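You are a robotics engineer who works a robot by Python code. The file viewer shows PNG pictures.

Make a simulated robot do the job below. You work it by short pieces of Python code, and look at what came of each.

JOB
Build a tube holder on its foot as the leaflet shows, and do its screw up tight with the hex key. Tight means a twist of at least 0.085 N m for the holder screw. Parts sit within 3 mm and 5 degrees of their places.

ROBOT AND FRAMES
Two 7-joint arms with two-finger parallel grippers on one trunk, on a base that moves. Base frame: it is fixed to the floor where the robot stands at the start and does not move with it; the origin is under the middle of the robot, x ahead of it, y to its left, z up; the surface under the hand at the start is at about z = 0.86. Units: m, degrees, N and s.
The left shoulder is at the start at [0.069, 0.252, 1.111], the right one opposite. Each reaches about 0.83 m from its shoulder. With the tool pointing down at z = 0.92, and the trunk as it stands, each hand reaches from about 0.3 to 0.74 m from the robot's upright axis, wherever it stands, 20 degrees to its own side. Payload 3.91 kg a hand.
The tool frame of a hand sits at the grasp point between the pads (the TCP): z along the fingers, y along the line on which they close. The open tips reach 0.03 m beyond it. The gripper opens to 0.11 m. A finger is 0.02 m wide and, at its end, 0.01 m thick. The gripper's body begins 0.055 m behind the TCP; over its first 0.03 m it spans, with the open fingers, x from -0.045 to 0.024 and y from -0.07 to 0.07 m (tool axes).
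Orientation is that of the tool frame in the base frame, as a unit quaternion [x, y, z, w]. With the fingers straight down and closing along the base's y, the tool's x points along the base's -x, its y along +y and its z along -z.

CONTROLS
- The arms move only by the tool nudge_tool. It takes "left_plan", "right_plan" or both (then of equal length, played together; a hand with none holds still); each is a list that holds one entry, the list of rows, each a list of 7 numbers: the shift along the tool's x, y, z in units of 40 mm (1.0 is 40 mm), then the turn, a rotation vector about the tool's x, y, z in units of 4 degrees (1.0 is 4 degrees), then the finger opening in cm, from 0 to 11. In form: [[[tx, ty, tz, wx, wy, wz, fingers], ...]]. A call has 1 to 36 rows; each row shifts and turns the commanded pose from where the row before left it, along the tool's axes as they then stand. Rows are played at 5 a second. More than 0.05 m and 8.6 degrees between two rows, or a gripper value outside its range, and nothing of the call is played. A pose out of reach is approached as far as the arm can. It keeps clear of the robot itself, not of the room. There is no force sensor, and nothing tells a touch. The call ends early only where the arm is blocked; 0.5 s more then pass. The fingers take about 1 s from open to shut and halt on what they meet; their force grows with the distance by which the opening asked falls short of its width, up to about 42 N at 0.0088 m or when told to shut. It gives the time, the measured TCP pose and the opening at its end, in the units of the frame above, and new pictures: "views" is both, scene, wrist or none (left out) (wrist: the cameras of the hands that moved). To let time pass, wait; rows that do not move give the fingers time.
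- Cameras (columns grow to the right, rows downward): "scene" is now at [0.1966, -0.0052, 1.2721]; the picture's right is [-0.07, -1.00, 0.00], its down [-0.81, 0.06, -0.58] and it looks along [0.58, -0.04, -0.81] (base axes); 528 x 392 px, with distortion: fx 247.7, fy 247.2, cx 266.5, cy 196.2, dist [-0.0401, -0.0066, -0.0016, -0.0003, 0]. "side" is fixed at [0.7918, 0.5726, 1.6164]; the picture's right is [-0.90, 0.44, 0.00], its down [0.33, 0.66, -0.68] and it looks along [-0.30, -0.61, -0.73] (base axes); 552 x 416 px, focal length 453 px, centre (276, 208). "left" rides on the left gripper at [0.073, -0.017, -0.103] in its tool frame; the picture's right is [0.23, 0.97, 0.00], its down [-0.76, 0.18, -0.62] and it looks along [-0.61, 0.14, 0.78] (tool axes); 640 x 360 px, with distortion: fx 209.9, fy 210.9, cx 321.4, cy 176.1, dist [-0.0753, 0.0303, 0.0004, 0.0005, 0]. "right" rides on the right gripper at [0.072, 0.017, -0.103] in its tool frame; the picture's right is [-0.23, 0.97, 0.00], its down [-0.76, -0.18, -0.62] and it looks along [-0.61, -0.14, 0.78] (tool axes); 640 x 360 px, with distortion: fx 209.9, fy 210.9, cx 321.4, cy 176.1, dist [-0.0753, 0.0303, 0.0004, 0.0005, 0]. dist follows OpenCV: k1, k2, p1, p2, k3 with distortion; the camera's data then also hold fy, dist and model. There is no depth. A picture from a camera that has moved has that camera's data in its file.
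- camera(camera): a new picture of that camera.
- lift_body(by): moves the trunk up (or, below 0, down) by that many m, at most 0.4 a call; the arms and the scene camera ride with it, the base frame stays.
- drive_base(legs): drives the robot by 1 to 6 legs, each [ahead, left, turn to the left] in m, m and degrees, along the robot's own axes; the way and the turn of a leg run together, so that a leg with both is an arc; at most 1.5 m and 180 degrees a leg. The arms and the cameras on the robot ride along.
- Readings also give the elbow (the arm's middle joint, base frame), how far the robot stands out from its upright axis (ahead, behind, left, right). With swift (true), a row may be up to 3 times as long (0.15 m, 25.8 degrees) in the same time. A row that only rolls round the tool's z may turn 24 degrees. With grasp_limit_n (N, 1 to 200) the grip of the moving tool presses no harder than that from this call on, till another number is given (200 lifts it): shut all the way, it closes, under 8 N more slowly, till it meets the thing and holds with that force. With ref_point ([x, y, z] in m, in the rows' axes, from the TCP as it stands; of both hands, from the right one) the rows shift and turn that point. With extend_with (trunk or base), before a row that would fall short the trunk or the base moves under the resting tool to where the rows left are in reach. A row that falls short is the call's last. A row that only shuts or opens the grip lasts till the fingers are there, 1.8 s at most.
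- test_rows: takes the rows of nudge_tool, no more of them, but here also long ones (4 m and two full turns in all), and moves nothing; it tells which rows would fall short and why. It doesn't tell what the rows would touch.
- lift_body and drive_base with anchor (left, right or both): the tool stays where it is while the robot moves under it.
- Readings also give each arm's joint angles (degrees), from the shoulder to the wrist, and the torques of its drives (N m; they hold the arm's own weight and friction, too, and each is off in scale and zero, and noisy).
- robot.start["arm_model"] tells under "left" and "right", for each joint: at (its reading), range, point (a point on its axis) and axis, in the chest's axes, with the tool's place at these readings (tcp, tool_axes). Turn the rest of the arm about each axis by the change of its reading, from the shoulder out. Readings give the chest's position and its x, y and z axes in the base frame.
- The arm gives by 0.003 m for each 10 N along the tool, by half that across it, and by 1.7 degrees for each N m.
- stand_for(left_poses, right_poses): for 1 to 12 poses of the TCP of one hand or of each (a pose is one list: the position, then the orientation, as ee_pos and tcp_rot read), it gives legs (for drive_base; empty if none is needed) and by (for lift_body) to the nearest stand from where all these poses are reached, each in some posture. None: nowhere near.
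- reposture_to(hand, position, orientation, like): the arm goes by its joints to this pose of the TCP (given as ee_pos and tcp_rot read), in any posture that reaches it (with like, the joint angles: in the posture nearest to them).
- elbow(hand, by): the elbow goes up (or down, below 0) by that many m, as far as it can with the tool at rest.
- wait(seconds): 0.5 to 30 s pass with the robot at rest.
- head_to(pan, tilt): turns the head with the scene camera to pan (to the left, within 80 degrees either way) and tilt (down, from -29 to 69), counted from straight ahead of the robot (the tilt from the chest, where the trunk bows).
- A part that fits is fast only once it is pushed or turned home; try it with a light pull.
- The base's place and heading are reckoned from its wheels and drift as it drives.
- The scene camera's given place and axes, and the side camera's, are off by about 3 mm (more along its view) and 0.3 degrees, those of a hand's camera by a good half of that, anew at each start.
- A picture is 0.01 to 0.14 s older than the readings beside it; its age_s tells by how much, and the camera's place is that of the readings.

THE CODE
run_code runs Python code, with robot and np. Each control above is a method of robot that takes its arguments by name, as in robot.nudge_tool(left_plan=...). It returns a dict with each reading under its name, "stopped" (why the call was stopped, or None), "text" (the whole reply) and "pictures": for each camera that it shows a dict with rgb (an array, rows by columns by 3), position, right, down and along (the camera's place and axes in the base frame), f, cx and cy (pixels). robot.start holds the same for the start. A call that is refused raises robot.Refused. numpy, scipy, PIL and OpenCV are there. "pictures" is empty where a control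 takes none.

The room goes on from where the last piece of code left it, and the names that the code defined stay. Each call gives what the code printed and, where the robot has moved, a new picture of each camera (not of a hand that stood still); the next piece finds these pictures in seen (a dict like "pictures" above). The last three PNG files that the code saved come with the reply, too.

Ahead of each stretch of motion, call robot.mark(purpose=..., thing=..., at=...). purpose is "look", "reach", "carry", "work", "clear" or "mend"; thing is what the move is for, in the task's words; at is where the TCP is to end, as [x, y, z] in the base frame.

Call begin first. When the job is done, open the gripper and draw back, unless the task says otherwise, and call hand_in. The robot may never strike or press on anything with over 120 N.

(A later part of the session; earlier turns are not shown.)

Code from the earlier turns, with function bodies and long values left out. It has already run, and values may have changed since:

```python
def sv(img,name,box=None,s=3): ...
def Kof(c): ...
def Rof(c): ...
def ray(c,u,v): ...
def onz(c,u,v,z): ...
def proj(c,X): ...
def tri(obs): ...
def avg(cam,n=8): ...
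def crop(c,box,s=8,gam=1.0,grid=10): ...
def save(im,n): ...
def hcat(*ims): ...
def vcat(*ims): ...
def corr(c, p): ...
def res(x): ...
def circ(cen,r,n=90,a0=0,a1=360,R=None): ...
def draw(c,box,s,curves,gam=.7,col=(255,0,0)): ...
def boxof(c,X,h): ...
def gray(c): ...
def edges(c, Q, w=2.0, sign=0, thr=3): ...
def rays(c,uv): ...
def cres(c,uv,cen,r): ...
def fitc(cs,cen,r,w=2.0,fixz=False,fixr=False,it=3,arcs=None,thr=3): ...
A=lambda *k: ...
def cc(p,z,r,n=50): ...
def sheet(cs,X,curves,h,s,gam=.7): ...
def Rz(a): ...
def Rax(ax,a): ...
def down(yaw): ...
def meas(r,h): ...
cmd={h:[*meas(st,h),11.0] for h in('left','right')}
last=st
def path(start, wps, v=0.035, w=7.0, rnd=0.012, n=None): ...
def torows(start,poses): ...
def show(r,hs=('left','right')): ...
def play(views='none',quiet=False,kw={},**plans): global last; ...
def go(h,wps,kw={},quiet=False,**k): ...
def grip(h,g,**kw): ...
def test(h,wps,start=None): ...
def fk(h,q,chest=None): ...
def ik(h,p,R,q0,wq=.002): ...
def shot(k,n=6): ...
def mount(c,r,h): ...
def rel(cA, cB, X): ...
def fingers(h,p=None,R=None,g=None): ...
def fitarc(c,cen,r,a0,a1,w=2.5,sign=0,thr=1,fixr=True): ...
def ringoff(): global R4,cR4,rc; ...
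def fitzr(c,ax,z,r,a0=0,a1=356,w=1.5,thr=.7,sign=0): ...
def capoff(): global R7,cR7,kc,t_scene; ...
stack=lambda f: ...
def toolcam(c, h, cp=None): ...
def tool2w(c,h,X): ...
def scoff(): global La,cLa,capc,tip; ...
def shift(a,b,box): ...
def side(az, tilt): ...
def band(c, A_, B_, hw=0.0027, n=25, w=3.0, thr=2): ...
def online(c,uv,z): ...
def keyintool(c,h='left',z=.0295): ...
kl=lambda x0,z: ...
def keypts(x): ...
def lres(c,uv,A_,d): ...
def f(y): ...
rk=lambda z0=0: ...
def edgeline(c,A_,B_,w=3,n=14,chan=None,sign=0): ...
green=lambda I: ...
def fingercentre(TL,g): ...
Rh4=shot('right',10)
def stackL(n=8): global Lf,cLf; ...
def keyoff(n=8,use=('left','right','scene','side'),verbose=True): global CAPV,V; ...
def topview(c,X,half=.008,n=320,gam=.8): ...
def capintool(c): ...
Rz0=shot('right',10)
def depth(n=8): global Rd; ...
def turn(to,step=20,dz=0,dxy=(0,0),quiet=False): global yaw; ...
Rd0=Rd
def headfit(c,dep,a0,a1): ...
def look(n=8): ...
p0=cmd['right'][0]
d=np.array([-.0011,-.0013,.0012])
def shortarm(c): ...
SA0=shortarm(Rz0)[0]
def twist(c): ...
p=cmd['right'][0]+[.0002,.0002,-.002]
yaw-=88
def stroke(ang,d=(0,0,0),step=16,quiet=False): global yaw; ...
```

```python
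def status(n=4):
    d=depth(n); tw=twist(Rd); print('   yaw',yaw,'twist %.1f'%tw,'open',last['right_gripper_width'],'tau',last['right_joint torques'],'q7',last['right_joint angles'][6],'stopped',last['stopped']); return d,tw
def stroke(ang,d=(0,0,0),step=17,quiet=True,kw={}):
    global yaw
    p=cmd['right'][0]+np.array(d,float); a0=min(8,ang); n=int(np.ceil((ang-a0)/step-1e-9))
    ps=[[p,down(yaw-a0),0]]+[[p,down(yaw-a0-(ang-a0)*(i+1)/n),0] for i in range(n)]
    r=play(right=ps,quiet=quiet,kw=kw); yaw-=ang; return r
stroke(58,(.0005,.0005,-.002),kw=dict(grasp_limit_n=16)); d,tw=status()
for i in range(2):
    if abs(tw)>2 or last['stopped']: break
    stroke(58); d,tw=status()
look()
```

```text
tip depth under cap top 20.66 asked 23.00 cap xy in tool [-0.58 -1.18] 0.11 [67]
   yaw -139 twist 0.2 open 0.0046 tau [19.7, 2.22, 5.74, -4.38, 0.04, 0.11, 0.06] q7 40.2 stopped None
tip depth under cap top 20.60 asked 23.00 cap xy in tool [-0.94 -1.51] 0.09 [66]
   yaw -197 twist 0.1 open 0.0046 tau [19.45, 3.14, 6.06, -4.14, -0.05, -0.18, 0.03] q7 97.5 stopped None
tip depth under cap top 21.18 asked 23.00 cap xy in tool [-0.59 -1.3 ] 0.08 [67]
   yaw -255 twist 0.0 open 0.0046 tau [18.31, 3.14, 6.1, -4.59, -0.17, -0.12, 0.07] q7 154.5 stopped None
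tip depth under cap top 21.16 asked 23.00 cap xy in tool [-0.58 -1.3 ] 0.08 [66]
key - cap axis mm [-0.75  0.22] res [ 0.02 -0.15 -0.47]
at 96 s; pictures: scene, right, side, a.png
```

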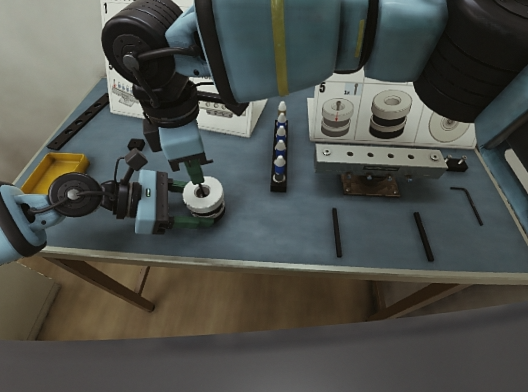

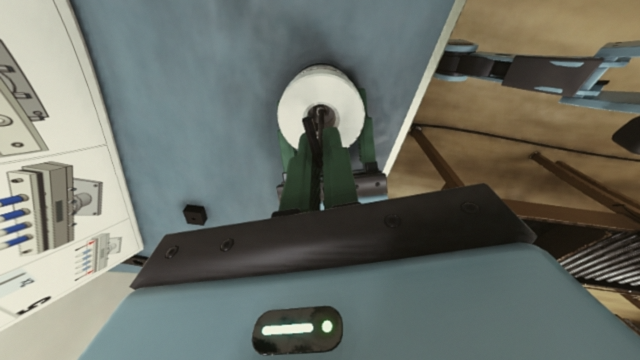

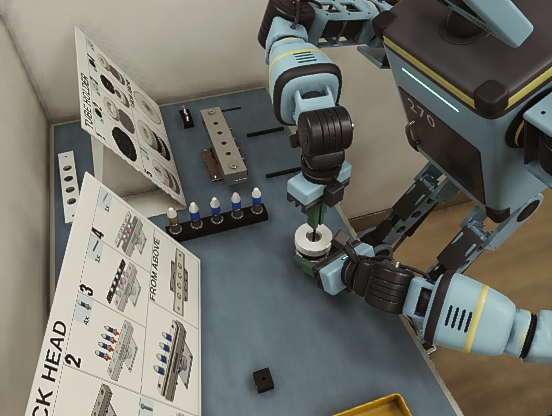

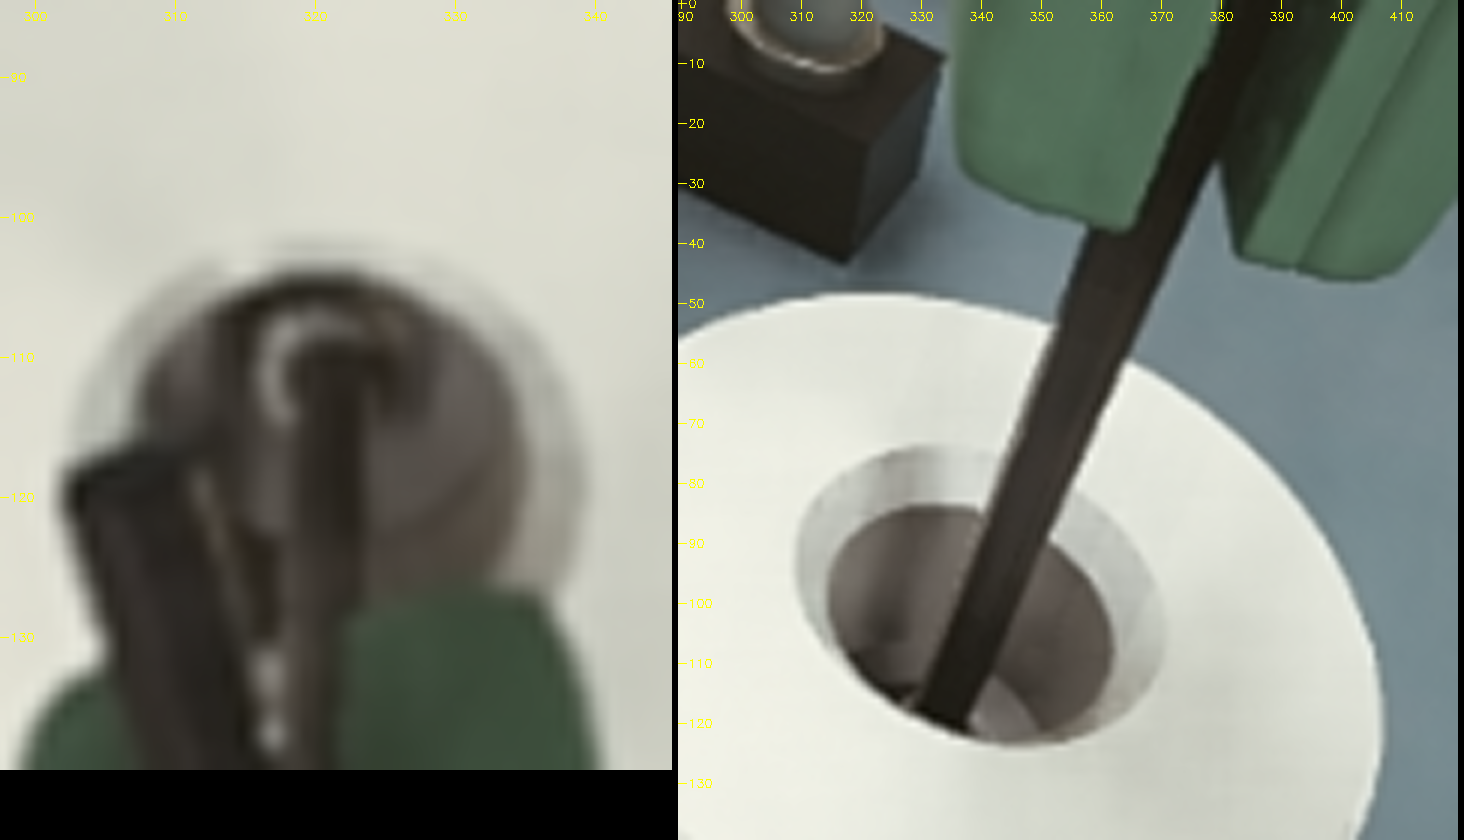

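```python
def zfor(dep): return 1.003-(dep-10.7)/1000
def rewind(back,xy,lift,hover):
    global yaw
    p=cmd['right'][0]; top=np.r_[xy,zfor(lift)]
    ps=[[np.r_[p[:2],p[2]+.004],down(yaw),0],[np.r_[p[:2],top[2]],down(yaw),0],[top,down(yaw+8),0]]
    n=int(np.ceil((back-16)/23.)); ps+=[[top,down(yaw+8+(back-16)*(i+1)/n),0] for i in range(n)]
    ps+=[[np.r_[xy,zfor((lift+hover)/2)],down(yaw+back),0],[np.r_[xy,zfor(hover)],down(yaw+back),0]]
    r=play(right=ps); yaw+=back; return r
print(cmd['right'][0])
rewind(304,np.array([.4692,.0949]),13.,16.3)
look(); print(twist(Rd))
```

```text
[0.4697 0.0952 0.9907]
right pos [0.4698 0.0966 0.9989] err mm [0.6 1.7 1.5] deg [-0.2   0.16  0.03] open 0.0046 q [122.1, -3.7, -85.3, 77.1, -86.4, 95.5, -147.8] tau [20.26, 1.72, 6.89, -3.3, -0.07, -0.02, 0.08]
clock 99.7 stopped None chest [0.0466, 0.0001, 1.1379]
tip depth under cap top 15.68 asked 16.30 cap xy in tool [-0.7  -1.49] 0.09 [71]
key - cap axis mm [-0.27  0.35] res [ 0.02 -0.16 -0.5 ]
-0.008543381910969023
at 100 s; pictures: scene, right, side, a.png
```

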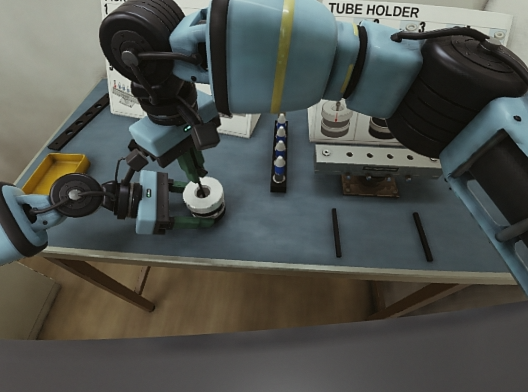

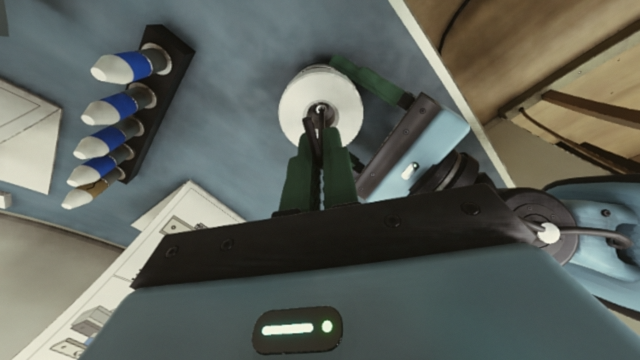

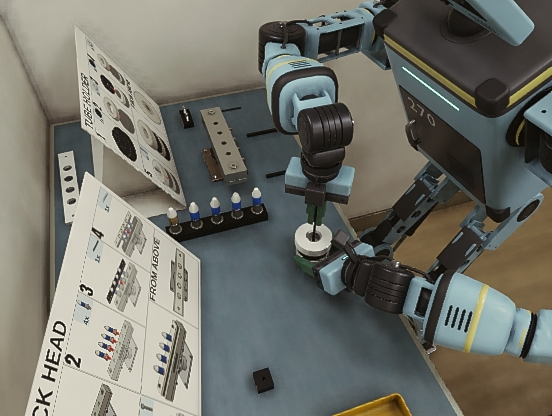

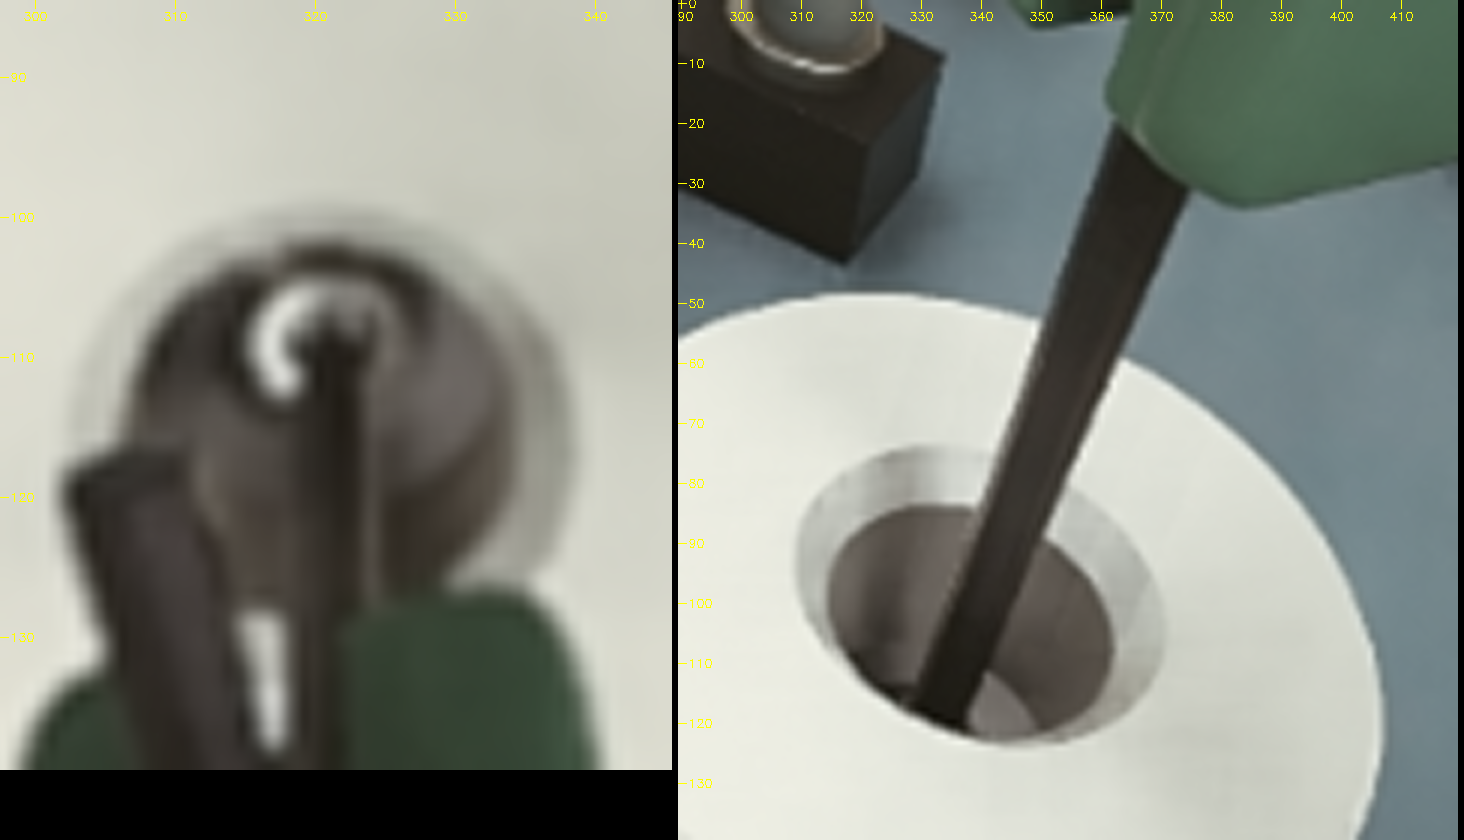

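```python
xy=cmd['right'][0][:2]+[0,-.0007]
r=play(right=[[np.r_[xy,zfor(d)],down(yaw),0] for d in(17.3,19,21,22.5)]+[[np.r_[xy,zfor(23.2)],down(yaw-8),0],[np.r_[xy,zfor(23.2)],down(yaw-20),0],[np.r_[xy,zfor(23.2)],down(yaw-34),0]],quiet=True); yaw-=34
d,tw=status(); look()
```

```text
tip depth under cap top 21.07 asked 23.20 cap xy in tool [-1.8  -0.15] 0.08 [67]
   yaw 15 twist -0.1 open 0.0046 tau [18.21, 2.58, 5.37, -3.08, -0.33, 0.17, 0.09] q7 -113.3 stopped None
tip depth under cap top 21.07 asked 23.20 cap xy in tool [-1.79 -0.15] 0.07 [67]
key - cap axis mm [ 0.06 -0.74] res [-0.01  0.11  0.36]
at 102 s; pictures: scene, right, side, a.png
```

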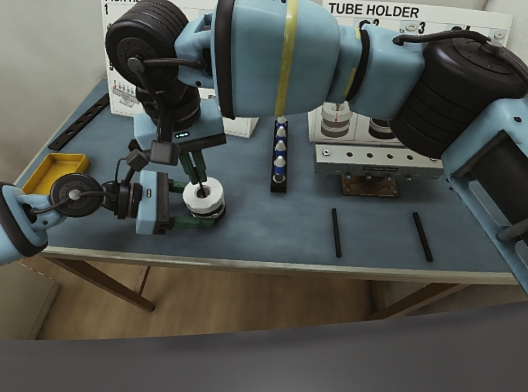

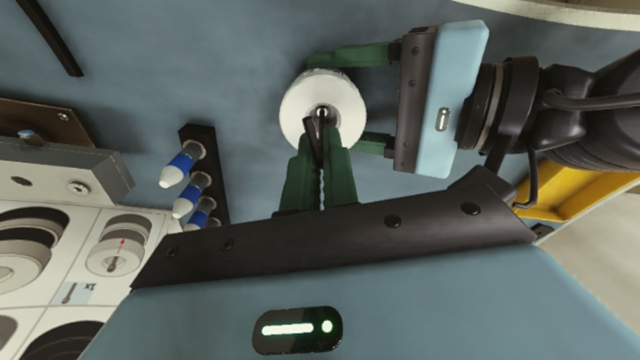

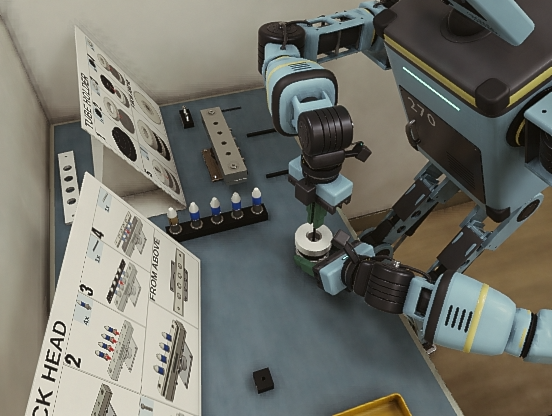

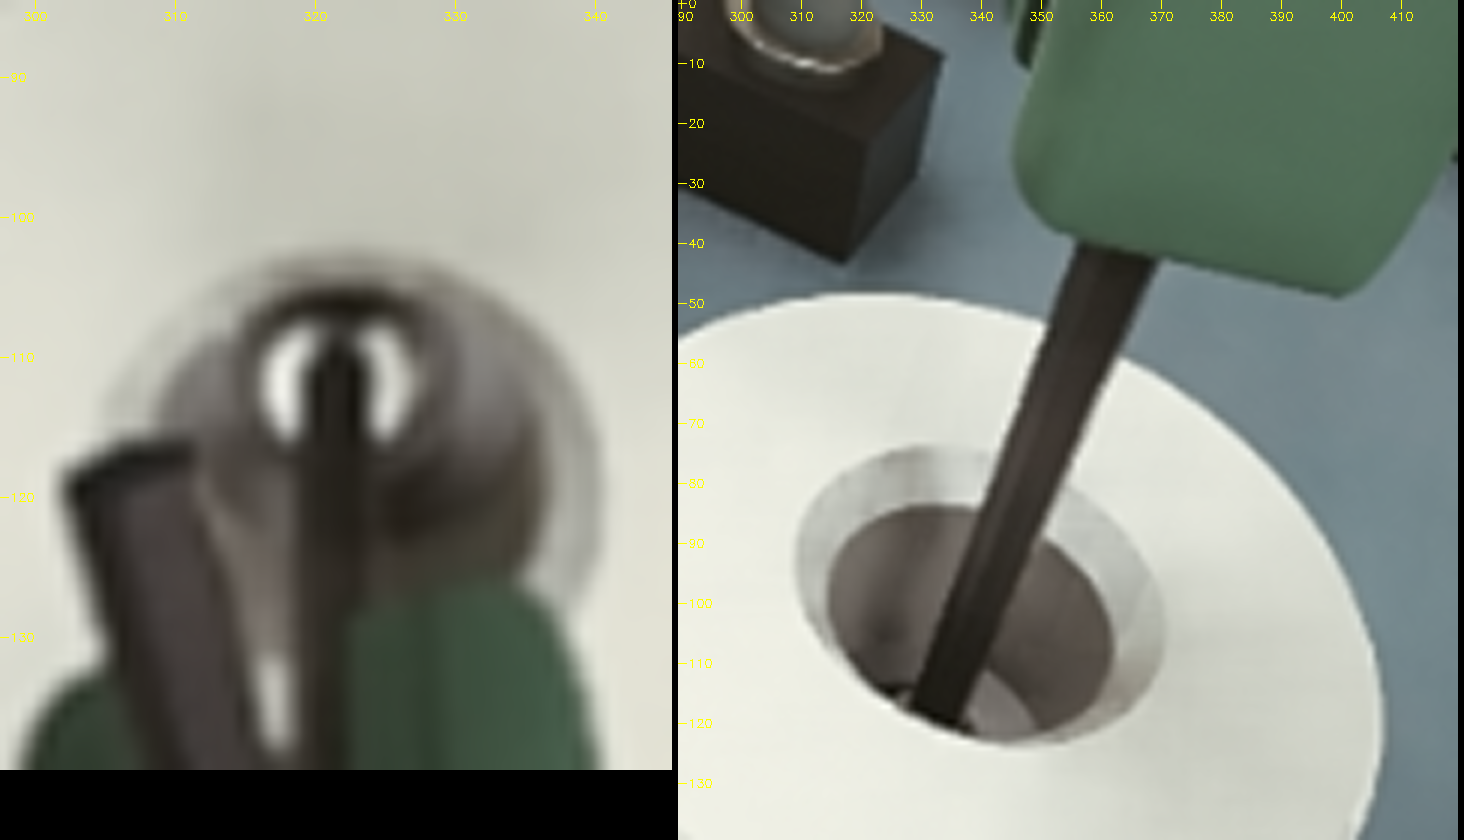

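```python
for i in range(5):
    stroke(54,(0,.0004 if i==0 else 0,-.00015),step=16); d,tw=status()
    if abs(tw)>1.5 or last['stopped']: break
look()
```

```text
tip depth under cap top 21.12 asked 23.35 cap xy in tool [-1.52 -0.22] 0.11 [70]
   yaw -39 twist -0.0 open 0.0046 tau [19.09, 2.08, 5.94, -3.96, 0.11, 0.02, 0.12] q7 -59.3 stopped None
tip depth under cap top 21.41 asked 23.50 cap xy in tool [-0.72 -0.43] 0.08 [70]
   yaw -93 twist 0.0 open 0.0046 tau [19.2, 2.74, 6.65, -3.49, -0.09, 0.16, 0.1] q7 -5.4 stopped None
tip depth under cap top 21.64 asked 23.65 cap xy in tool [-1.09 -1.11] 0.09 [67]
   yaw -147 twist 0.2 open 0.0046 tau [17.47, 1.63, 5.37, -3.67, 0.14, -0.01, 0.07] q7 48.1 stopped None
tip depth under cap top 21.62 asked 23.80 cap xy in tool [-1.12 -1.68] 0.1 [65]
   yaw -201 twist 0.1 open 0.0046 tau [18.45, 1.61, 6.05, -3.81, 0.02, 0.06, 0.13] q7 101.6 stopped None
tip depth under cap top 21.94 asked 23.95 cap xy in tool [-1.48 -1.44] 0.13 [66]
   yaw -255 twist 0.0 open 0.0046 tau [17.56, 3.53, 5.09, -3.78, -0.1, 0.0, 0.08] q7 155.1 stopped None
tip depth under cap top 21.93 asked 23.95 cap xy in tool [-1.48 -1.44] 0.13 [66]
key - cap axis mm [-0.51 -0.52] res [ 0.01 -0.05 -0.17]
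at 108 s; pictures: scene, right, side, a.png
```

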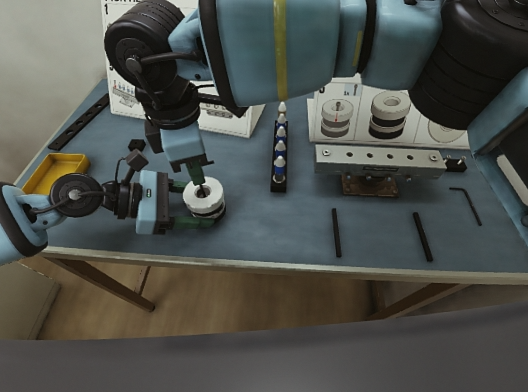

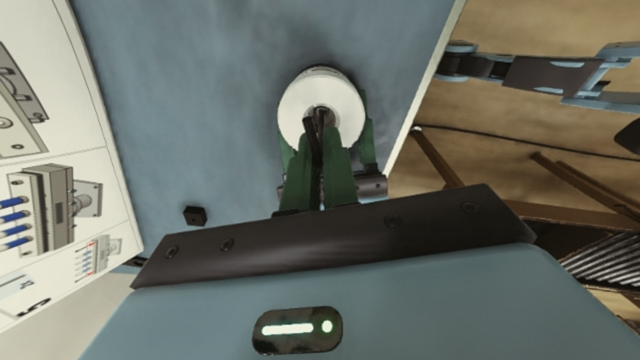

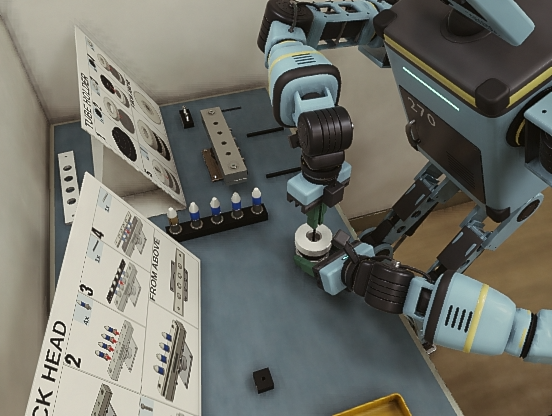

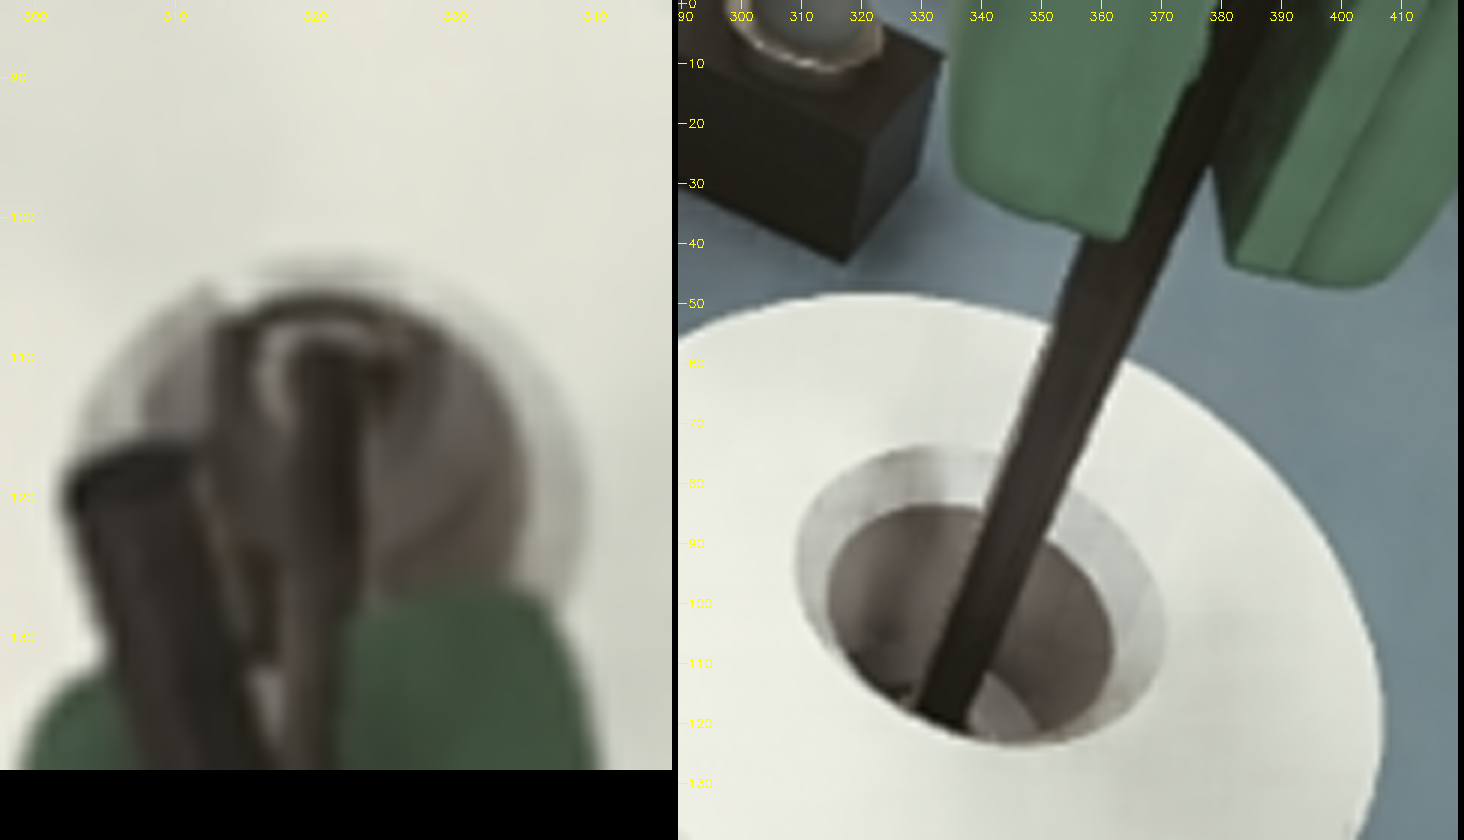

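```python
def reenter(dep,xy):
    # out, five flats back, in again, and the first part of the stroke, in one flow
    global yaw
    p=cmd['right'][0]; back=304; top=np.r_[xy,zfor(dep-8)]
    ps=[[np.r_[p[:2],p[2]+.004],down(yaw),0],[np.r_[p[:2],top[2]],down(yaw),0],[top,down(yaw+8),0]]
    n=13; ps+=[[top,down(yaw+8+(back-16)*(i+1)/n),0] for i in range(n)]
    y=yaw+back
    ps+=[[np.r_[xy,zfor(dep+d)],down(y),0] for d in(-6.5,-5,-3.7,-2,0,1.5)]
    ps+=[[np.r_[xy,zfor(dep+2.1)],down(y-a),0] for a in(8,20,34)]
    r=play(right=ps,quiet=True); yaw=y-34; return r
reenter(21.93,np.array([.4692,.0945])); d,tw=status(); look()
```

```text
tip depth under cap top 22.04 asked 24.03 cap xy in tool [-1.37 -0.26] 0.08 [68]
   yaw 15 twist -0.0 open 0.0046 tau [19.58, 1.44, 5.85, -3.03, 0.05, 0.04, 0.06] q7 -113.4 stopped None
tip depth under cap top 22.04 asked 24.03 cap xy in tool [-1.37 -0.26] 0.08 [68]
key - cap axis mm [ 0.31 -0.56] res [-0.01  0.1   0.33]
at 113 s; pictures: scene, right, side, a.png
```

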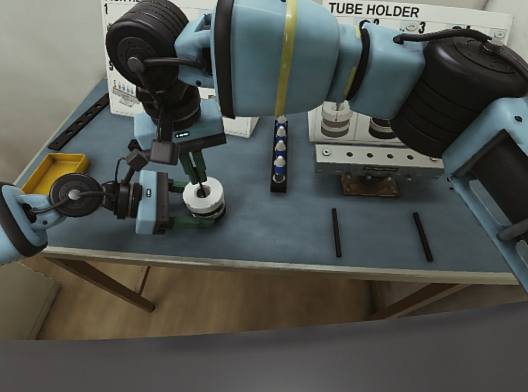

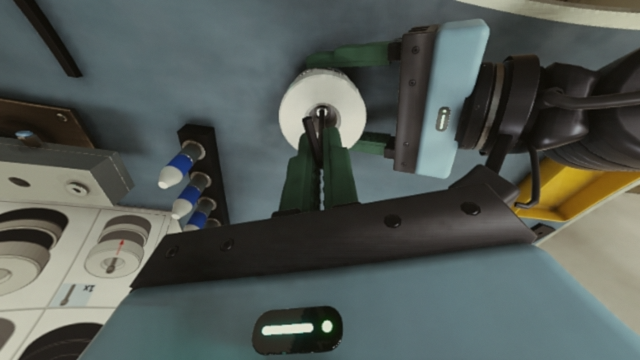

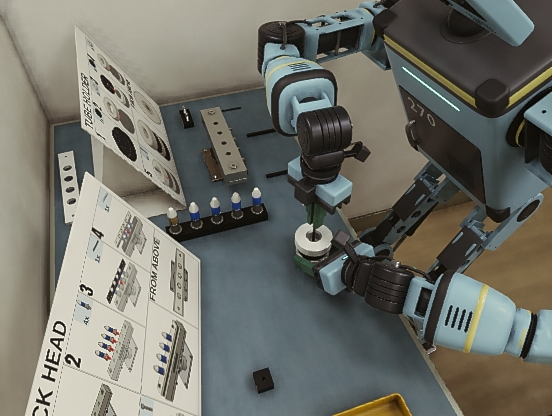

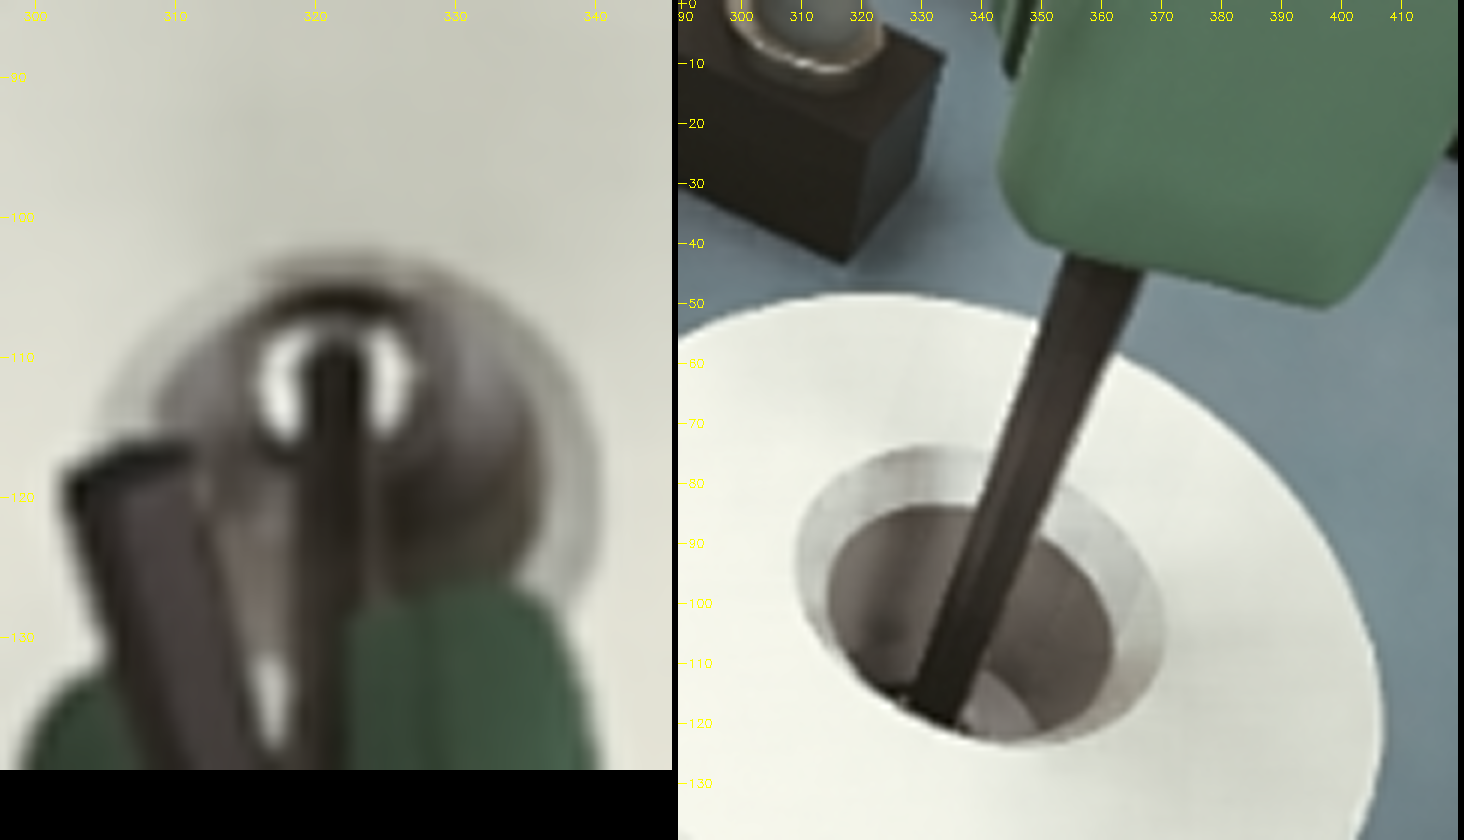

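```python
def runstroke():
    for i in range(5):
        stroke(54,(0,.0002 if i==0 else 0,-.00015),step=16); d,tw=status()
        if abs(tw)>1.5 or last['stopped'] or last['right_gripper_width']>.005: break
    return d,tw
d,tw=runstroke(); look()
```

```text
tip depth under cap top 21.98 asked 24.18 cap xy in tool [-1.04 -0.42] 0.08 [67]
   yaw -39 twist -0.0 open 0.0046 tau [19.66, 2.29, 5.9, -2.91, 0.03, -0.02, 0.11] q7 -59.2 stopped None
tip depth under cap top 22.41 asked 24.33 cap xy in tool [-0.76 -0.8 ] 0.08 [71]
   yaw -93 twist 0.1 open 0.0046 tau [18.89, 2.4, 5.96, -3.38, -0.15, -0.01, 0.12] q7 -5.5 stopped None
tip depth under cap top 22.61 asked 24.48 cap xy in tool [-0.49 -0.78] 0.1 [69]
   yaw -147 twist 0.2 open 0.0046 tau [18.72, 1.45, 5.99, -3.58, 0.3, 0.2, -0.03] q7 48.8 stopped None
tip depth under cap top 22.63 asked 24.63 cap xy in tool [-0.95 -1.58] 0.11 [65]
   yaw -201 twist 0.2 open 0.0046 tau [19.22, 2.68, 5.87, -3.69, -0.06, -0.18, 0.04] q7 102.4 stopped None
tip depth under cap top 22.82 asked 24.78 cap xy in tool [-1.23 -1.3 ] 0.07 [66]
   yaw -255 twist 0.0 open 0.0046 tau [19.13, 2.71, 5.67, -4.27, -0.13, 0.16, 0.1] q7 156.0 stopped None
tip depth under cap top 22.82 asked 24.78 cap xy in tool [-1.23 -1.3 ] 0.07 [66]
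key - cap axis mm [-0.43 -0.21] res [ 0.01 -0.05 -0.16]
at 120 s; pictures: scene, right, side, a.png
```

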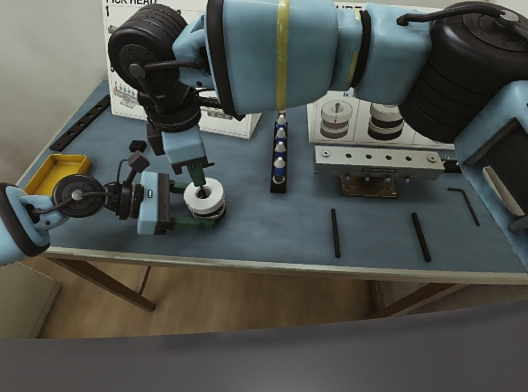

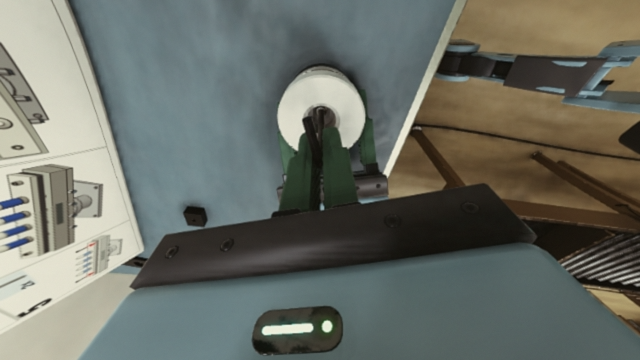

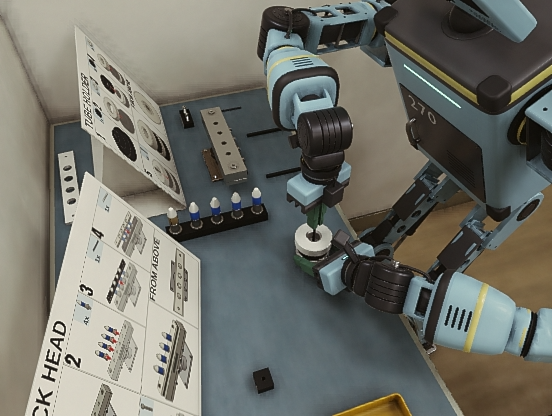

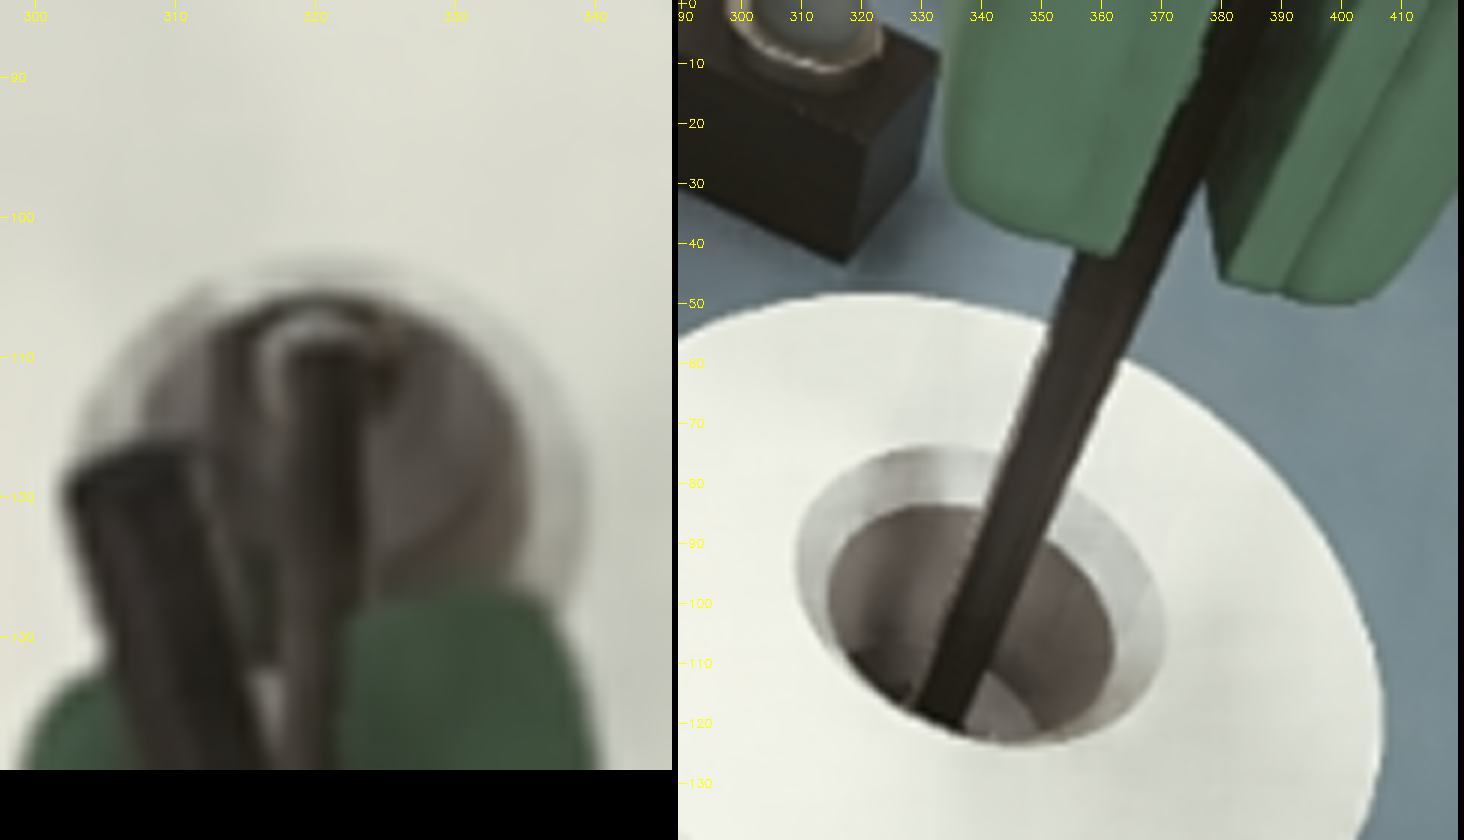

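```python
def cycle(dep):
    reenter(dep,np.array([.4691,.0946])); d,tw=status()
    if d<dep-.8: print('NOT IN'); return d,tw,False
    if abs(tw)>1.5 or last['stopped']: return d,tw,False
    d,tw=runstroke(); return d,tw,abs(tw)<=1.5
d,tw,free=cycle(22.82); look(); show(last); print(last['trunk travel left (down, up)'])
```

```text
tip depth under cap top 22.87 asked 24.92 cap xy in tool [-1.23 -0.54] 0.07 [68]
   yaw 15 twist -0.0 open 0.0046 tau [19.43, 1.95, 5.77, -2.75, 0.0, -0.14, 0.03] q7 -113.2 stopped None
tip depth under cap top 22.62 asked 25.07 cap xy in tool [-1.06 -0.42] 0.08 [66]
   yaw -39 twist -0.0 open 0.0046 tau [19.6, 1.61, 6.05, -2.87, 0.0, -0.05, 0.12] q7 -59.1 stopped None
tip depth under cap top 23.23 asked 25.22 cap xy in tool [-0.6  -0.83] 0.07 [68]
   yaw -93 twist 0.1 open 0.0046 tau [19.27, 1.44, 5.73, -2.7, -0.03, -0.15, 0.05] q7 -5.5 stopped None
tip depth under cap top 23.21 asked 25.37 cap xy in tool [-0.32 -1.26] 0.08 [68]
   yaw -147 twist 0.2 open 0.0046 tau [19.41, 1.62, 6.0, -3.36, 0.07, -0.08, 0.11] q7 48.8 stopped None
tip depth under cap top 23.40 asked 25.52 cap xy in tool [-0.73 -1.8 ] 0.09 [65]
   yaw -201 twist 0.4 open 0.0046 tau [18.83, 2.08, 5.67, -3.18, 0.0, -0.06, 0.1] q7 102.4 stopped None
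tip depth under cap top 23.81 asked 25.67 cap xy in tool [-1.24 -1.43] 0.08 [68]
   yaw -255 twist 0.1 open 0.0046 tau [19.61, 2.6, 5.51, -3.34, 0.09, 0.23, 0.09] q7 156.4 stopped None
tip depth under cap top 23.82 asked 25.67 cap xy in tool [-1.24 -1.43] 0.08 [68]
key - cap axis mm [-0.42 -0.36] res [ 0.   -0.04 -0.12]
left pos [0.4659 0.1168 0.8876] err mm [-1.6  0.2  0.1] deg [-0.15 -0.19 -0.05] open 0.0673 q [87.5, 57.3, -81.6, 112.6, -63.8, 29.4, -55.3] tau [14.54, 3.01, 8.43, 1.4, 0.44, -0.73, 0.01]
right pos [0.4701 0.0942 0.9903] err mm [ 1.  -0.6  2.3] deg [ 0.27 -0.21 -0.21] open 0.0046 q [124.7, -2.9, -91.4, 78.3, -82.4, 89.6, 156.4] tau [19.61, 2.6, 5.51, -3.34, 0.09, 0.23, 0.09]
clock 131.1 stopped None chest [0.0467, 0.0004, 1.1438]
[-0.397, 0.117]
at 131 s; pictures: scene, side, a.png
```

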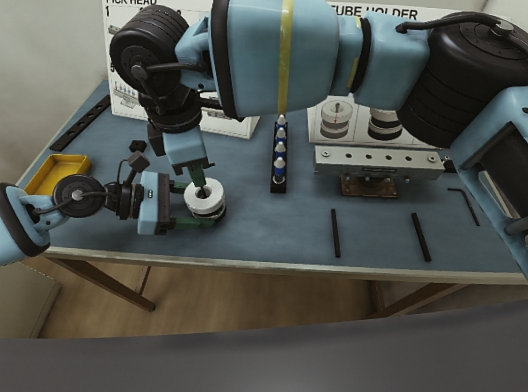

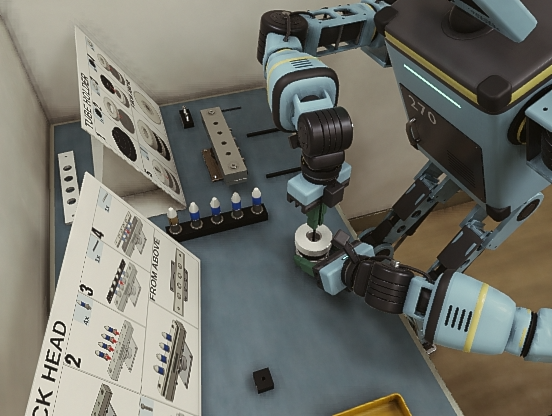

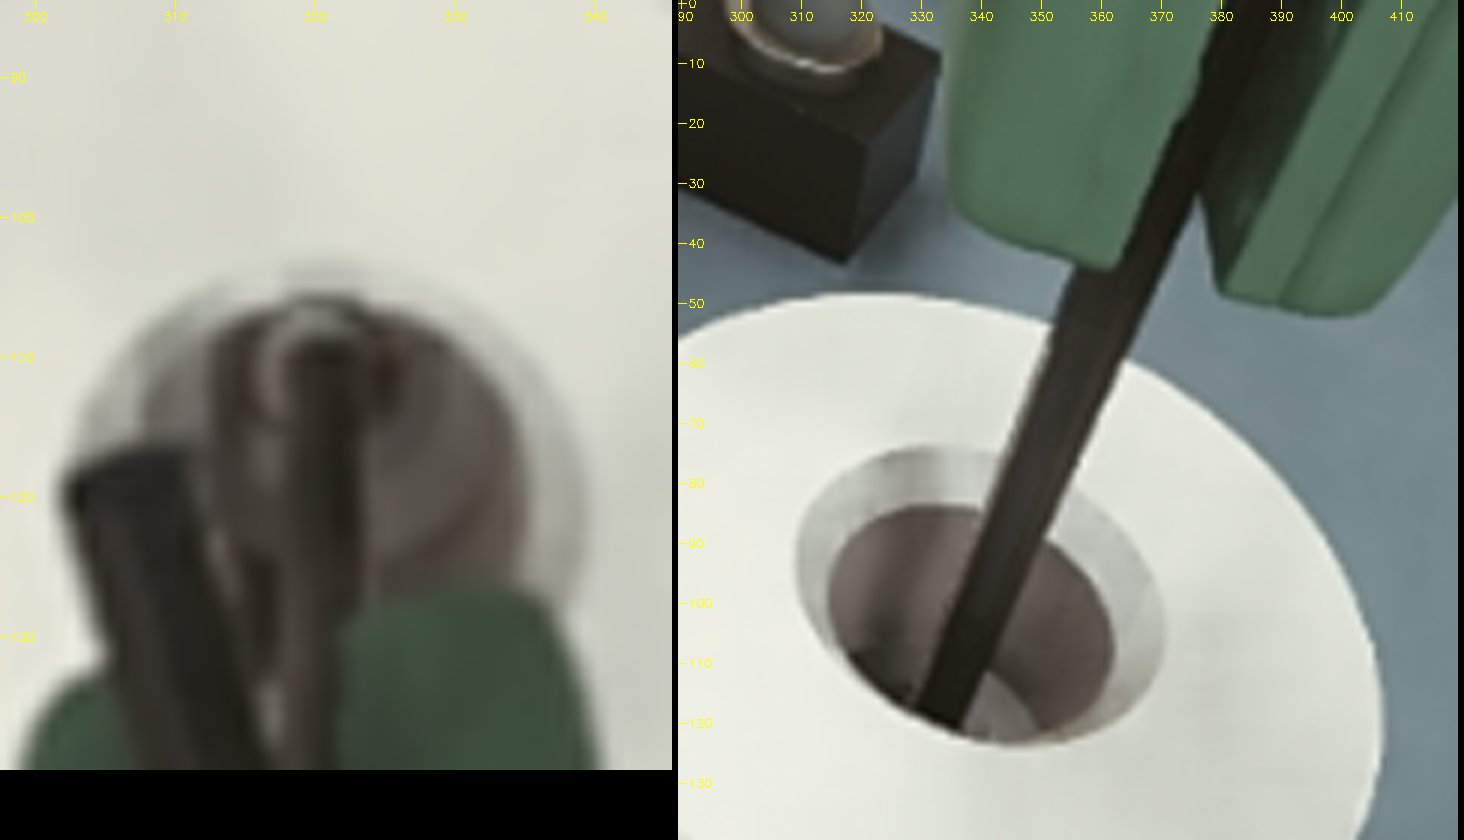

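```python
d,tw,free=cycle(23.72); look()
```

```text
tip depth under cap top 23.71 asked 25.82 cap xy in tool [-0.93 -0.83] 0.07 [69]
   yaw 15 twist 0.1 open 0.0046 tau [19.24, 1.66, 6.1, -2.51, 0.02, -0.19, 0.16] q7 -113.3 stopped None
tip depth under cap top 23.63 asked 25.97 cap xy in tool [-0.79 -0.72] 0.09 [68]
   yaw -39 twist 0.1 open 0.0046 tau [19.52, 1.26, 6.15, -2.85, 0.07, -0.17, 0.11] q7 -59.4 stopped None
tip depth under cap top 23.90 asked 26.12 cap xy in tool [-0.61 -0.96] 0.07 [69]
   yaw -93 twist 0.3 open 0.0046 tau [19.2, 1.64, 6.08, -2.95, 0.05, -0.11, 0.16] q7 -5.6 stopped None
tip depth under cap top 24.15 asked 26.27 cap xy in tool [-0.71 -1.41] 0.09 [68]
   yaw -147 twist 0.6 open 0.0046 tau [19.32, 1.38, 6.09, -3.35, 0.01, -0.11, 0.1] q7 48.3 stopped None
tip depth under cap top 24.45 asked 26.42 cap xy in tool [-0.87 -1.48] 0.08 [66]
   yaw -201 twist 0.5 open 0.0046 tau [19.06, 1.53, 5.55, -3.86, 0.09, -0.06, 0.13] q7 102.6 stopped None
tip depth under cap top 24.61 asked 26.57 cap xy in tool [-1.11 -1.42] 0.07 [66]
   yaw -255 twist 0.6 open 0.0046 tau [19.5, 2.26, 5.81, -3.59, -0.14, -0.2, 0.11] q7 156.5 stopped None
tip depth under cap top 24.61 asked 26.57 cap xy in tool [-1.11 -1.43] 0.07 [66]
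key - cap axis mm [-0.33 -0.12] res [ 0. -0.]
at 143 s; pictures: scene, side, a.png
```

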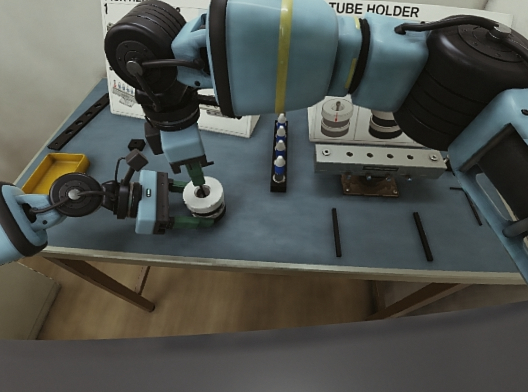

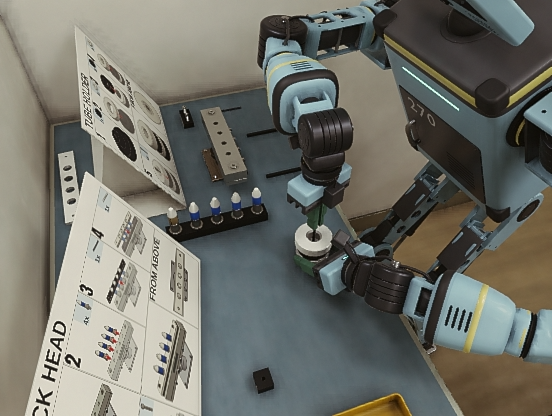

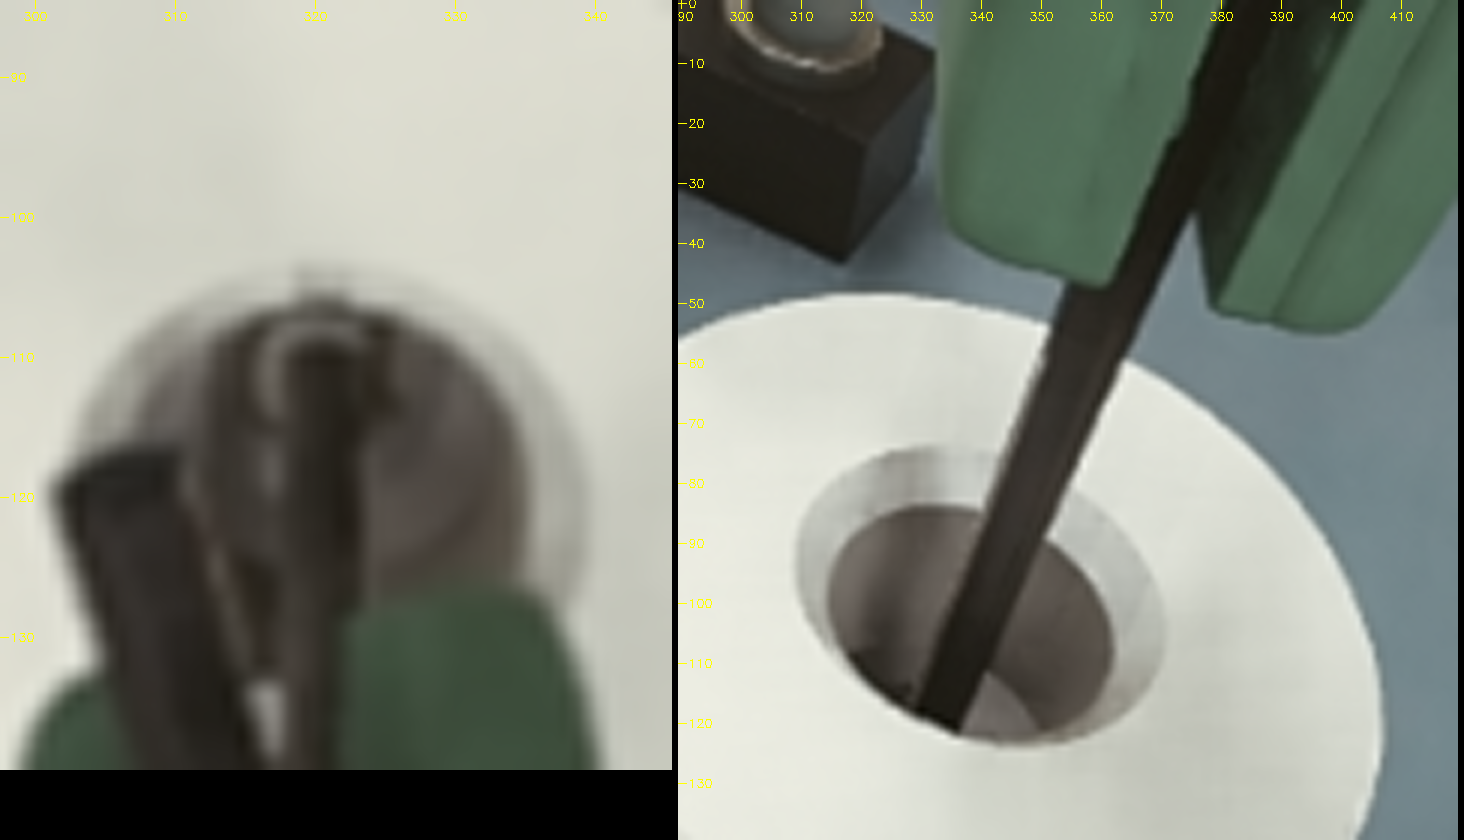

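```python
d,tw,free=cycle(24.58); look()
```

```text
tip depth under cap top 24.38 asked 26.68 cap xy in tool [-1.26 -0.77] 0.06 [71]
   yaw 15 twist 1.3 open 0.0046 tau [19.01, 2.05, 6.26, -2.2, -0.03, -0.06, 0.17] q7 -113.4 stopped None
tip depth under cap top 24.48 asked 26.83 cap xy in tool [-1.07 -0.9 ] 0.07 [70]
   yaw -39 twist 3.1 open 0.0047 tau [18.54, 1.79, 5.97, -2.81, -0.08, -0.01, 0.24] q7 -59.2 stopped None
tip depth under cap top 24.49 asked 26.83 cap xy in tool [-1.07 -0.9 ] 0.07 [70]
key - cap axis mm [ 0.07 -0.57] res [-0. -0.]
at 149 s; pictures: scene, right, side, a.png
```

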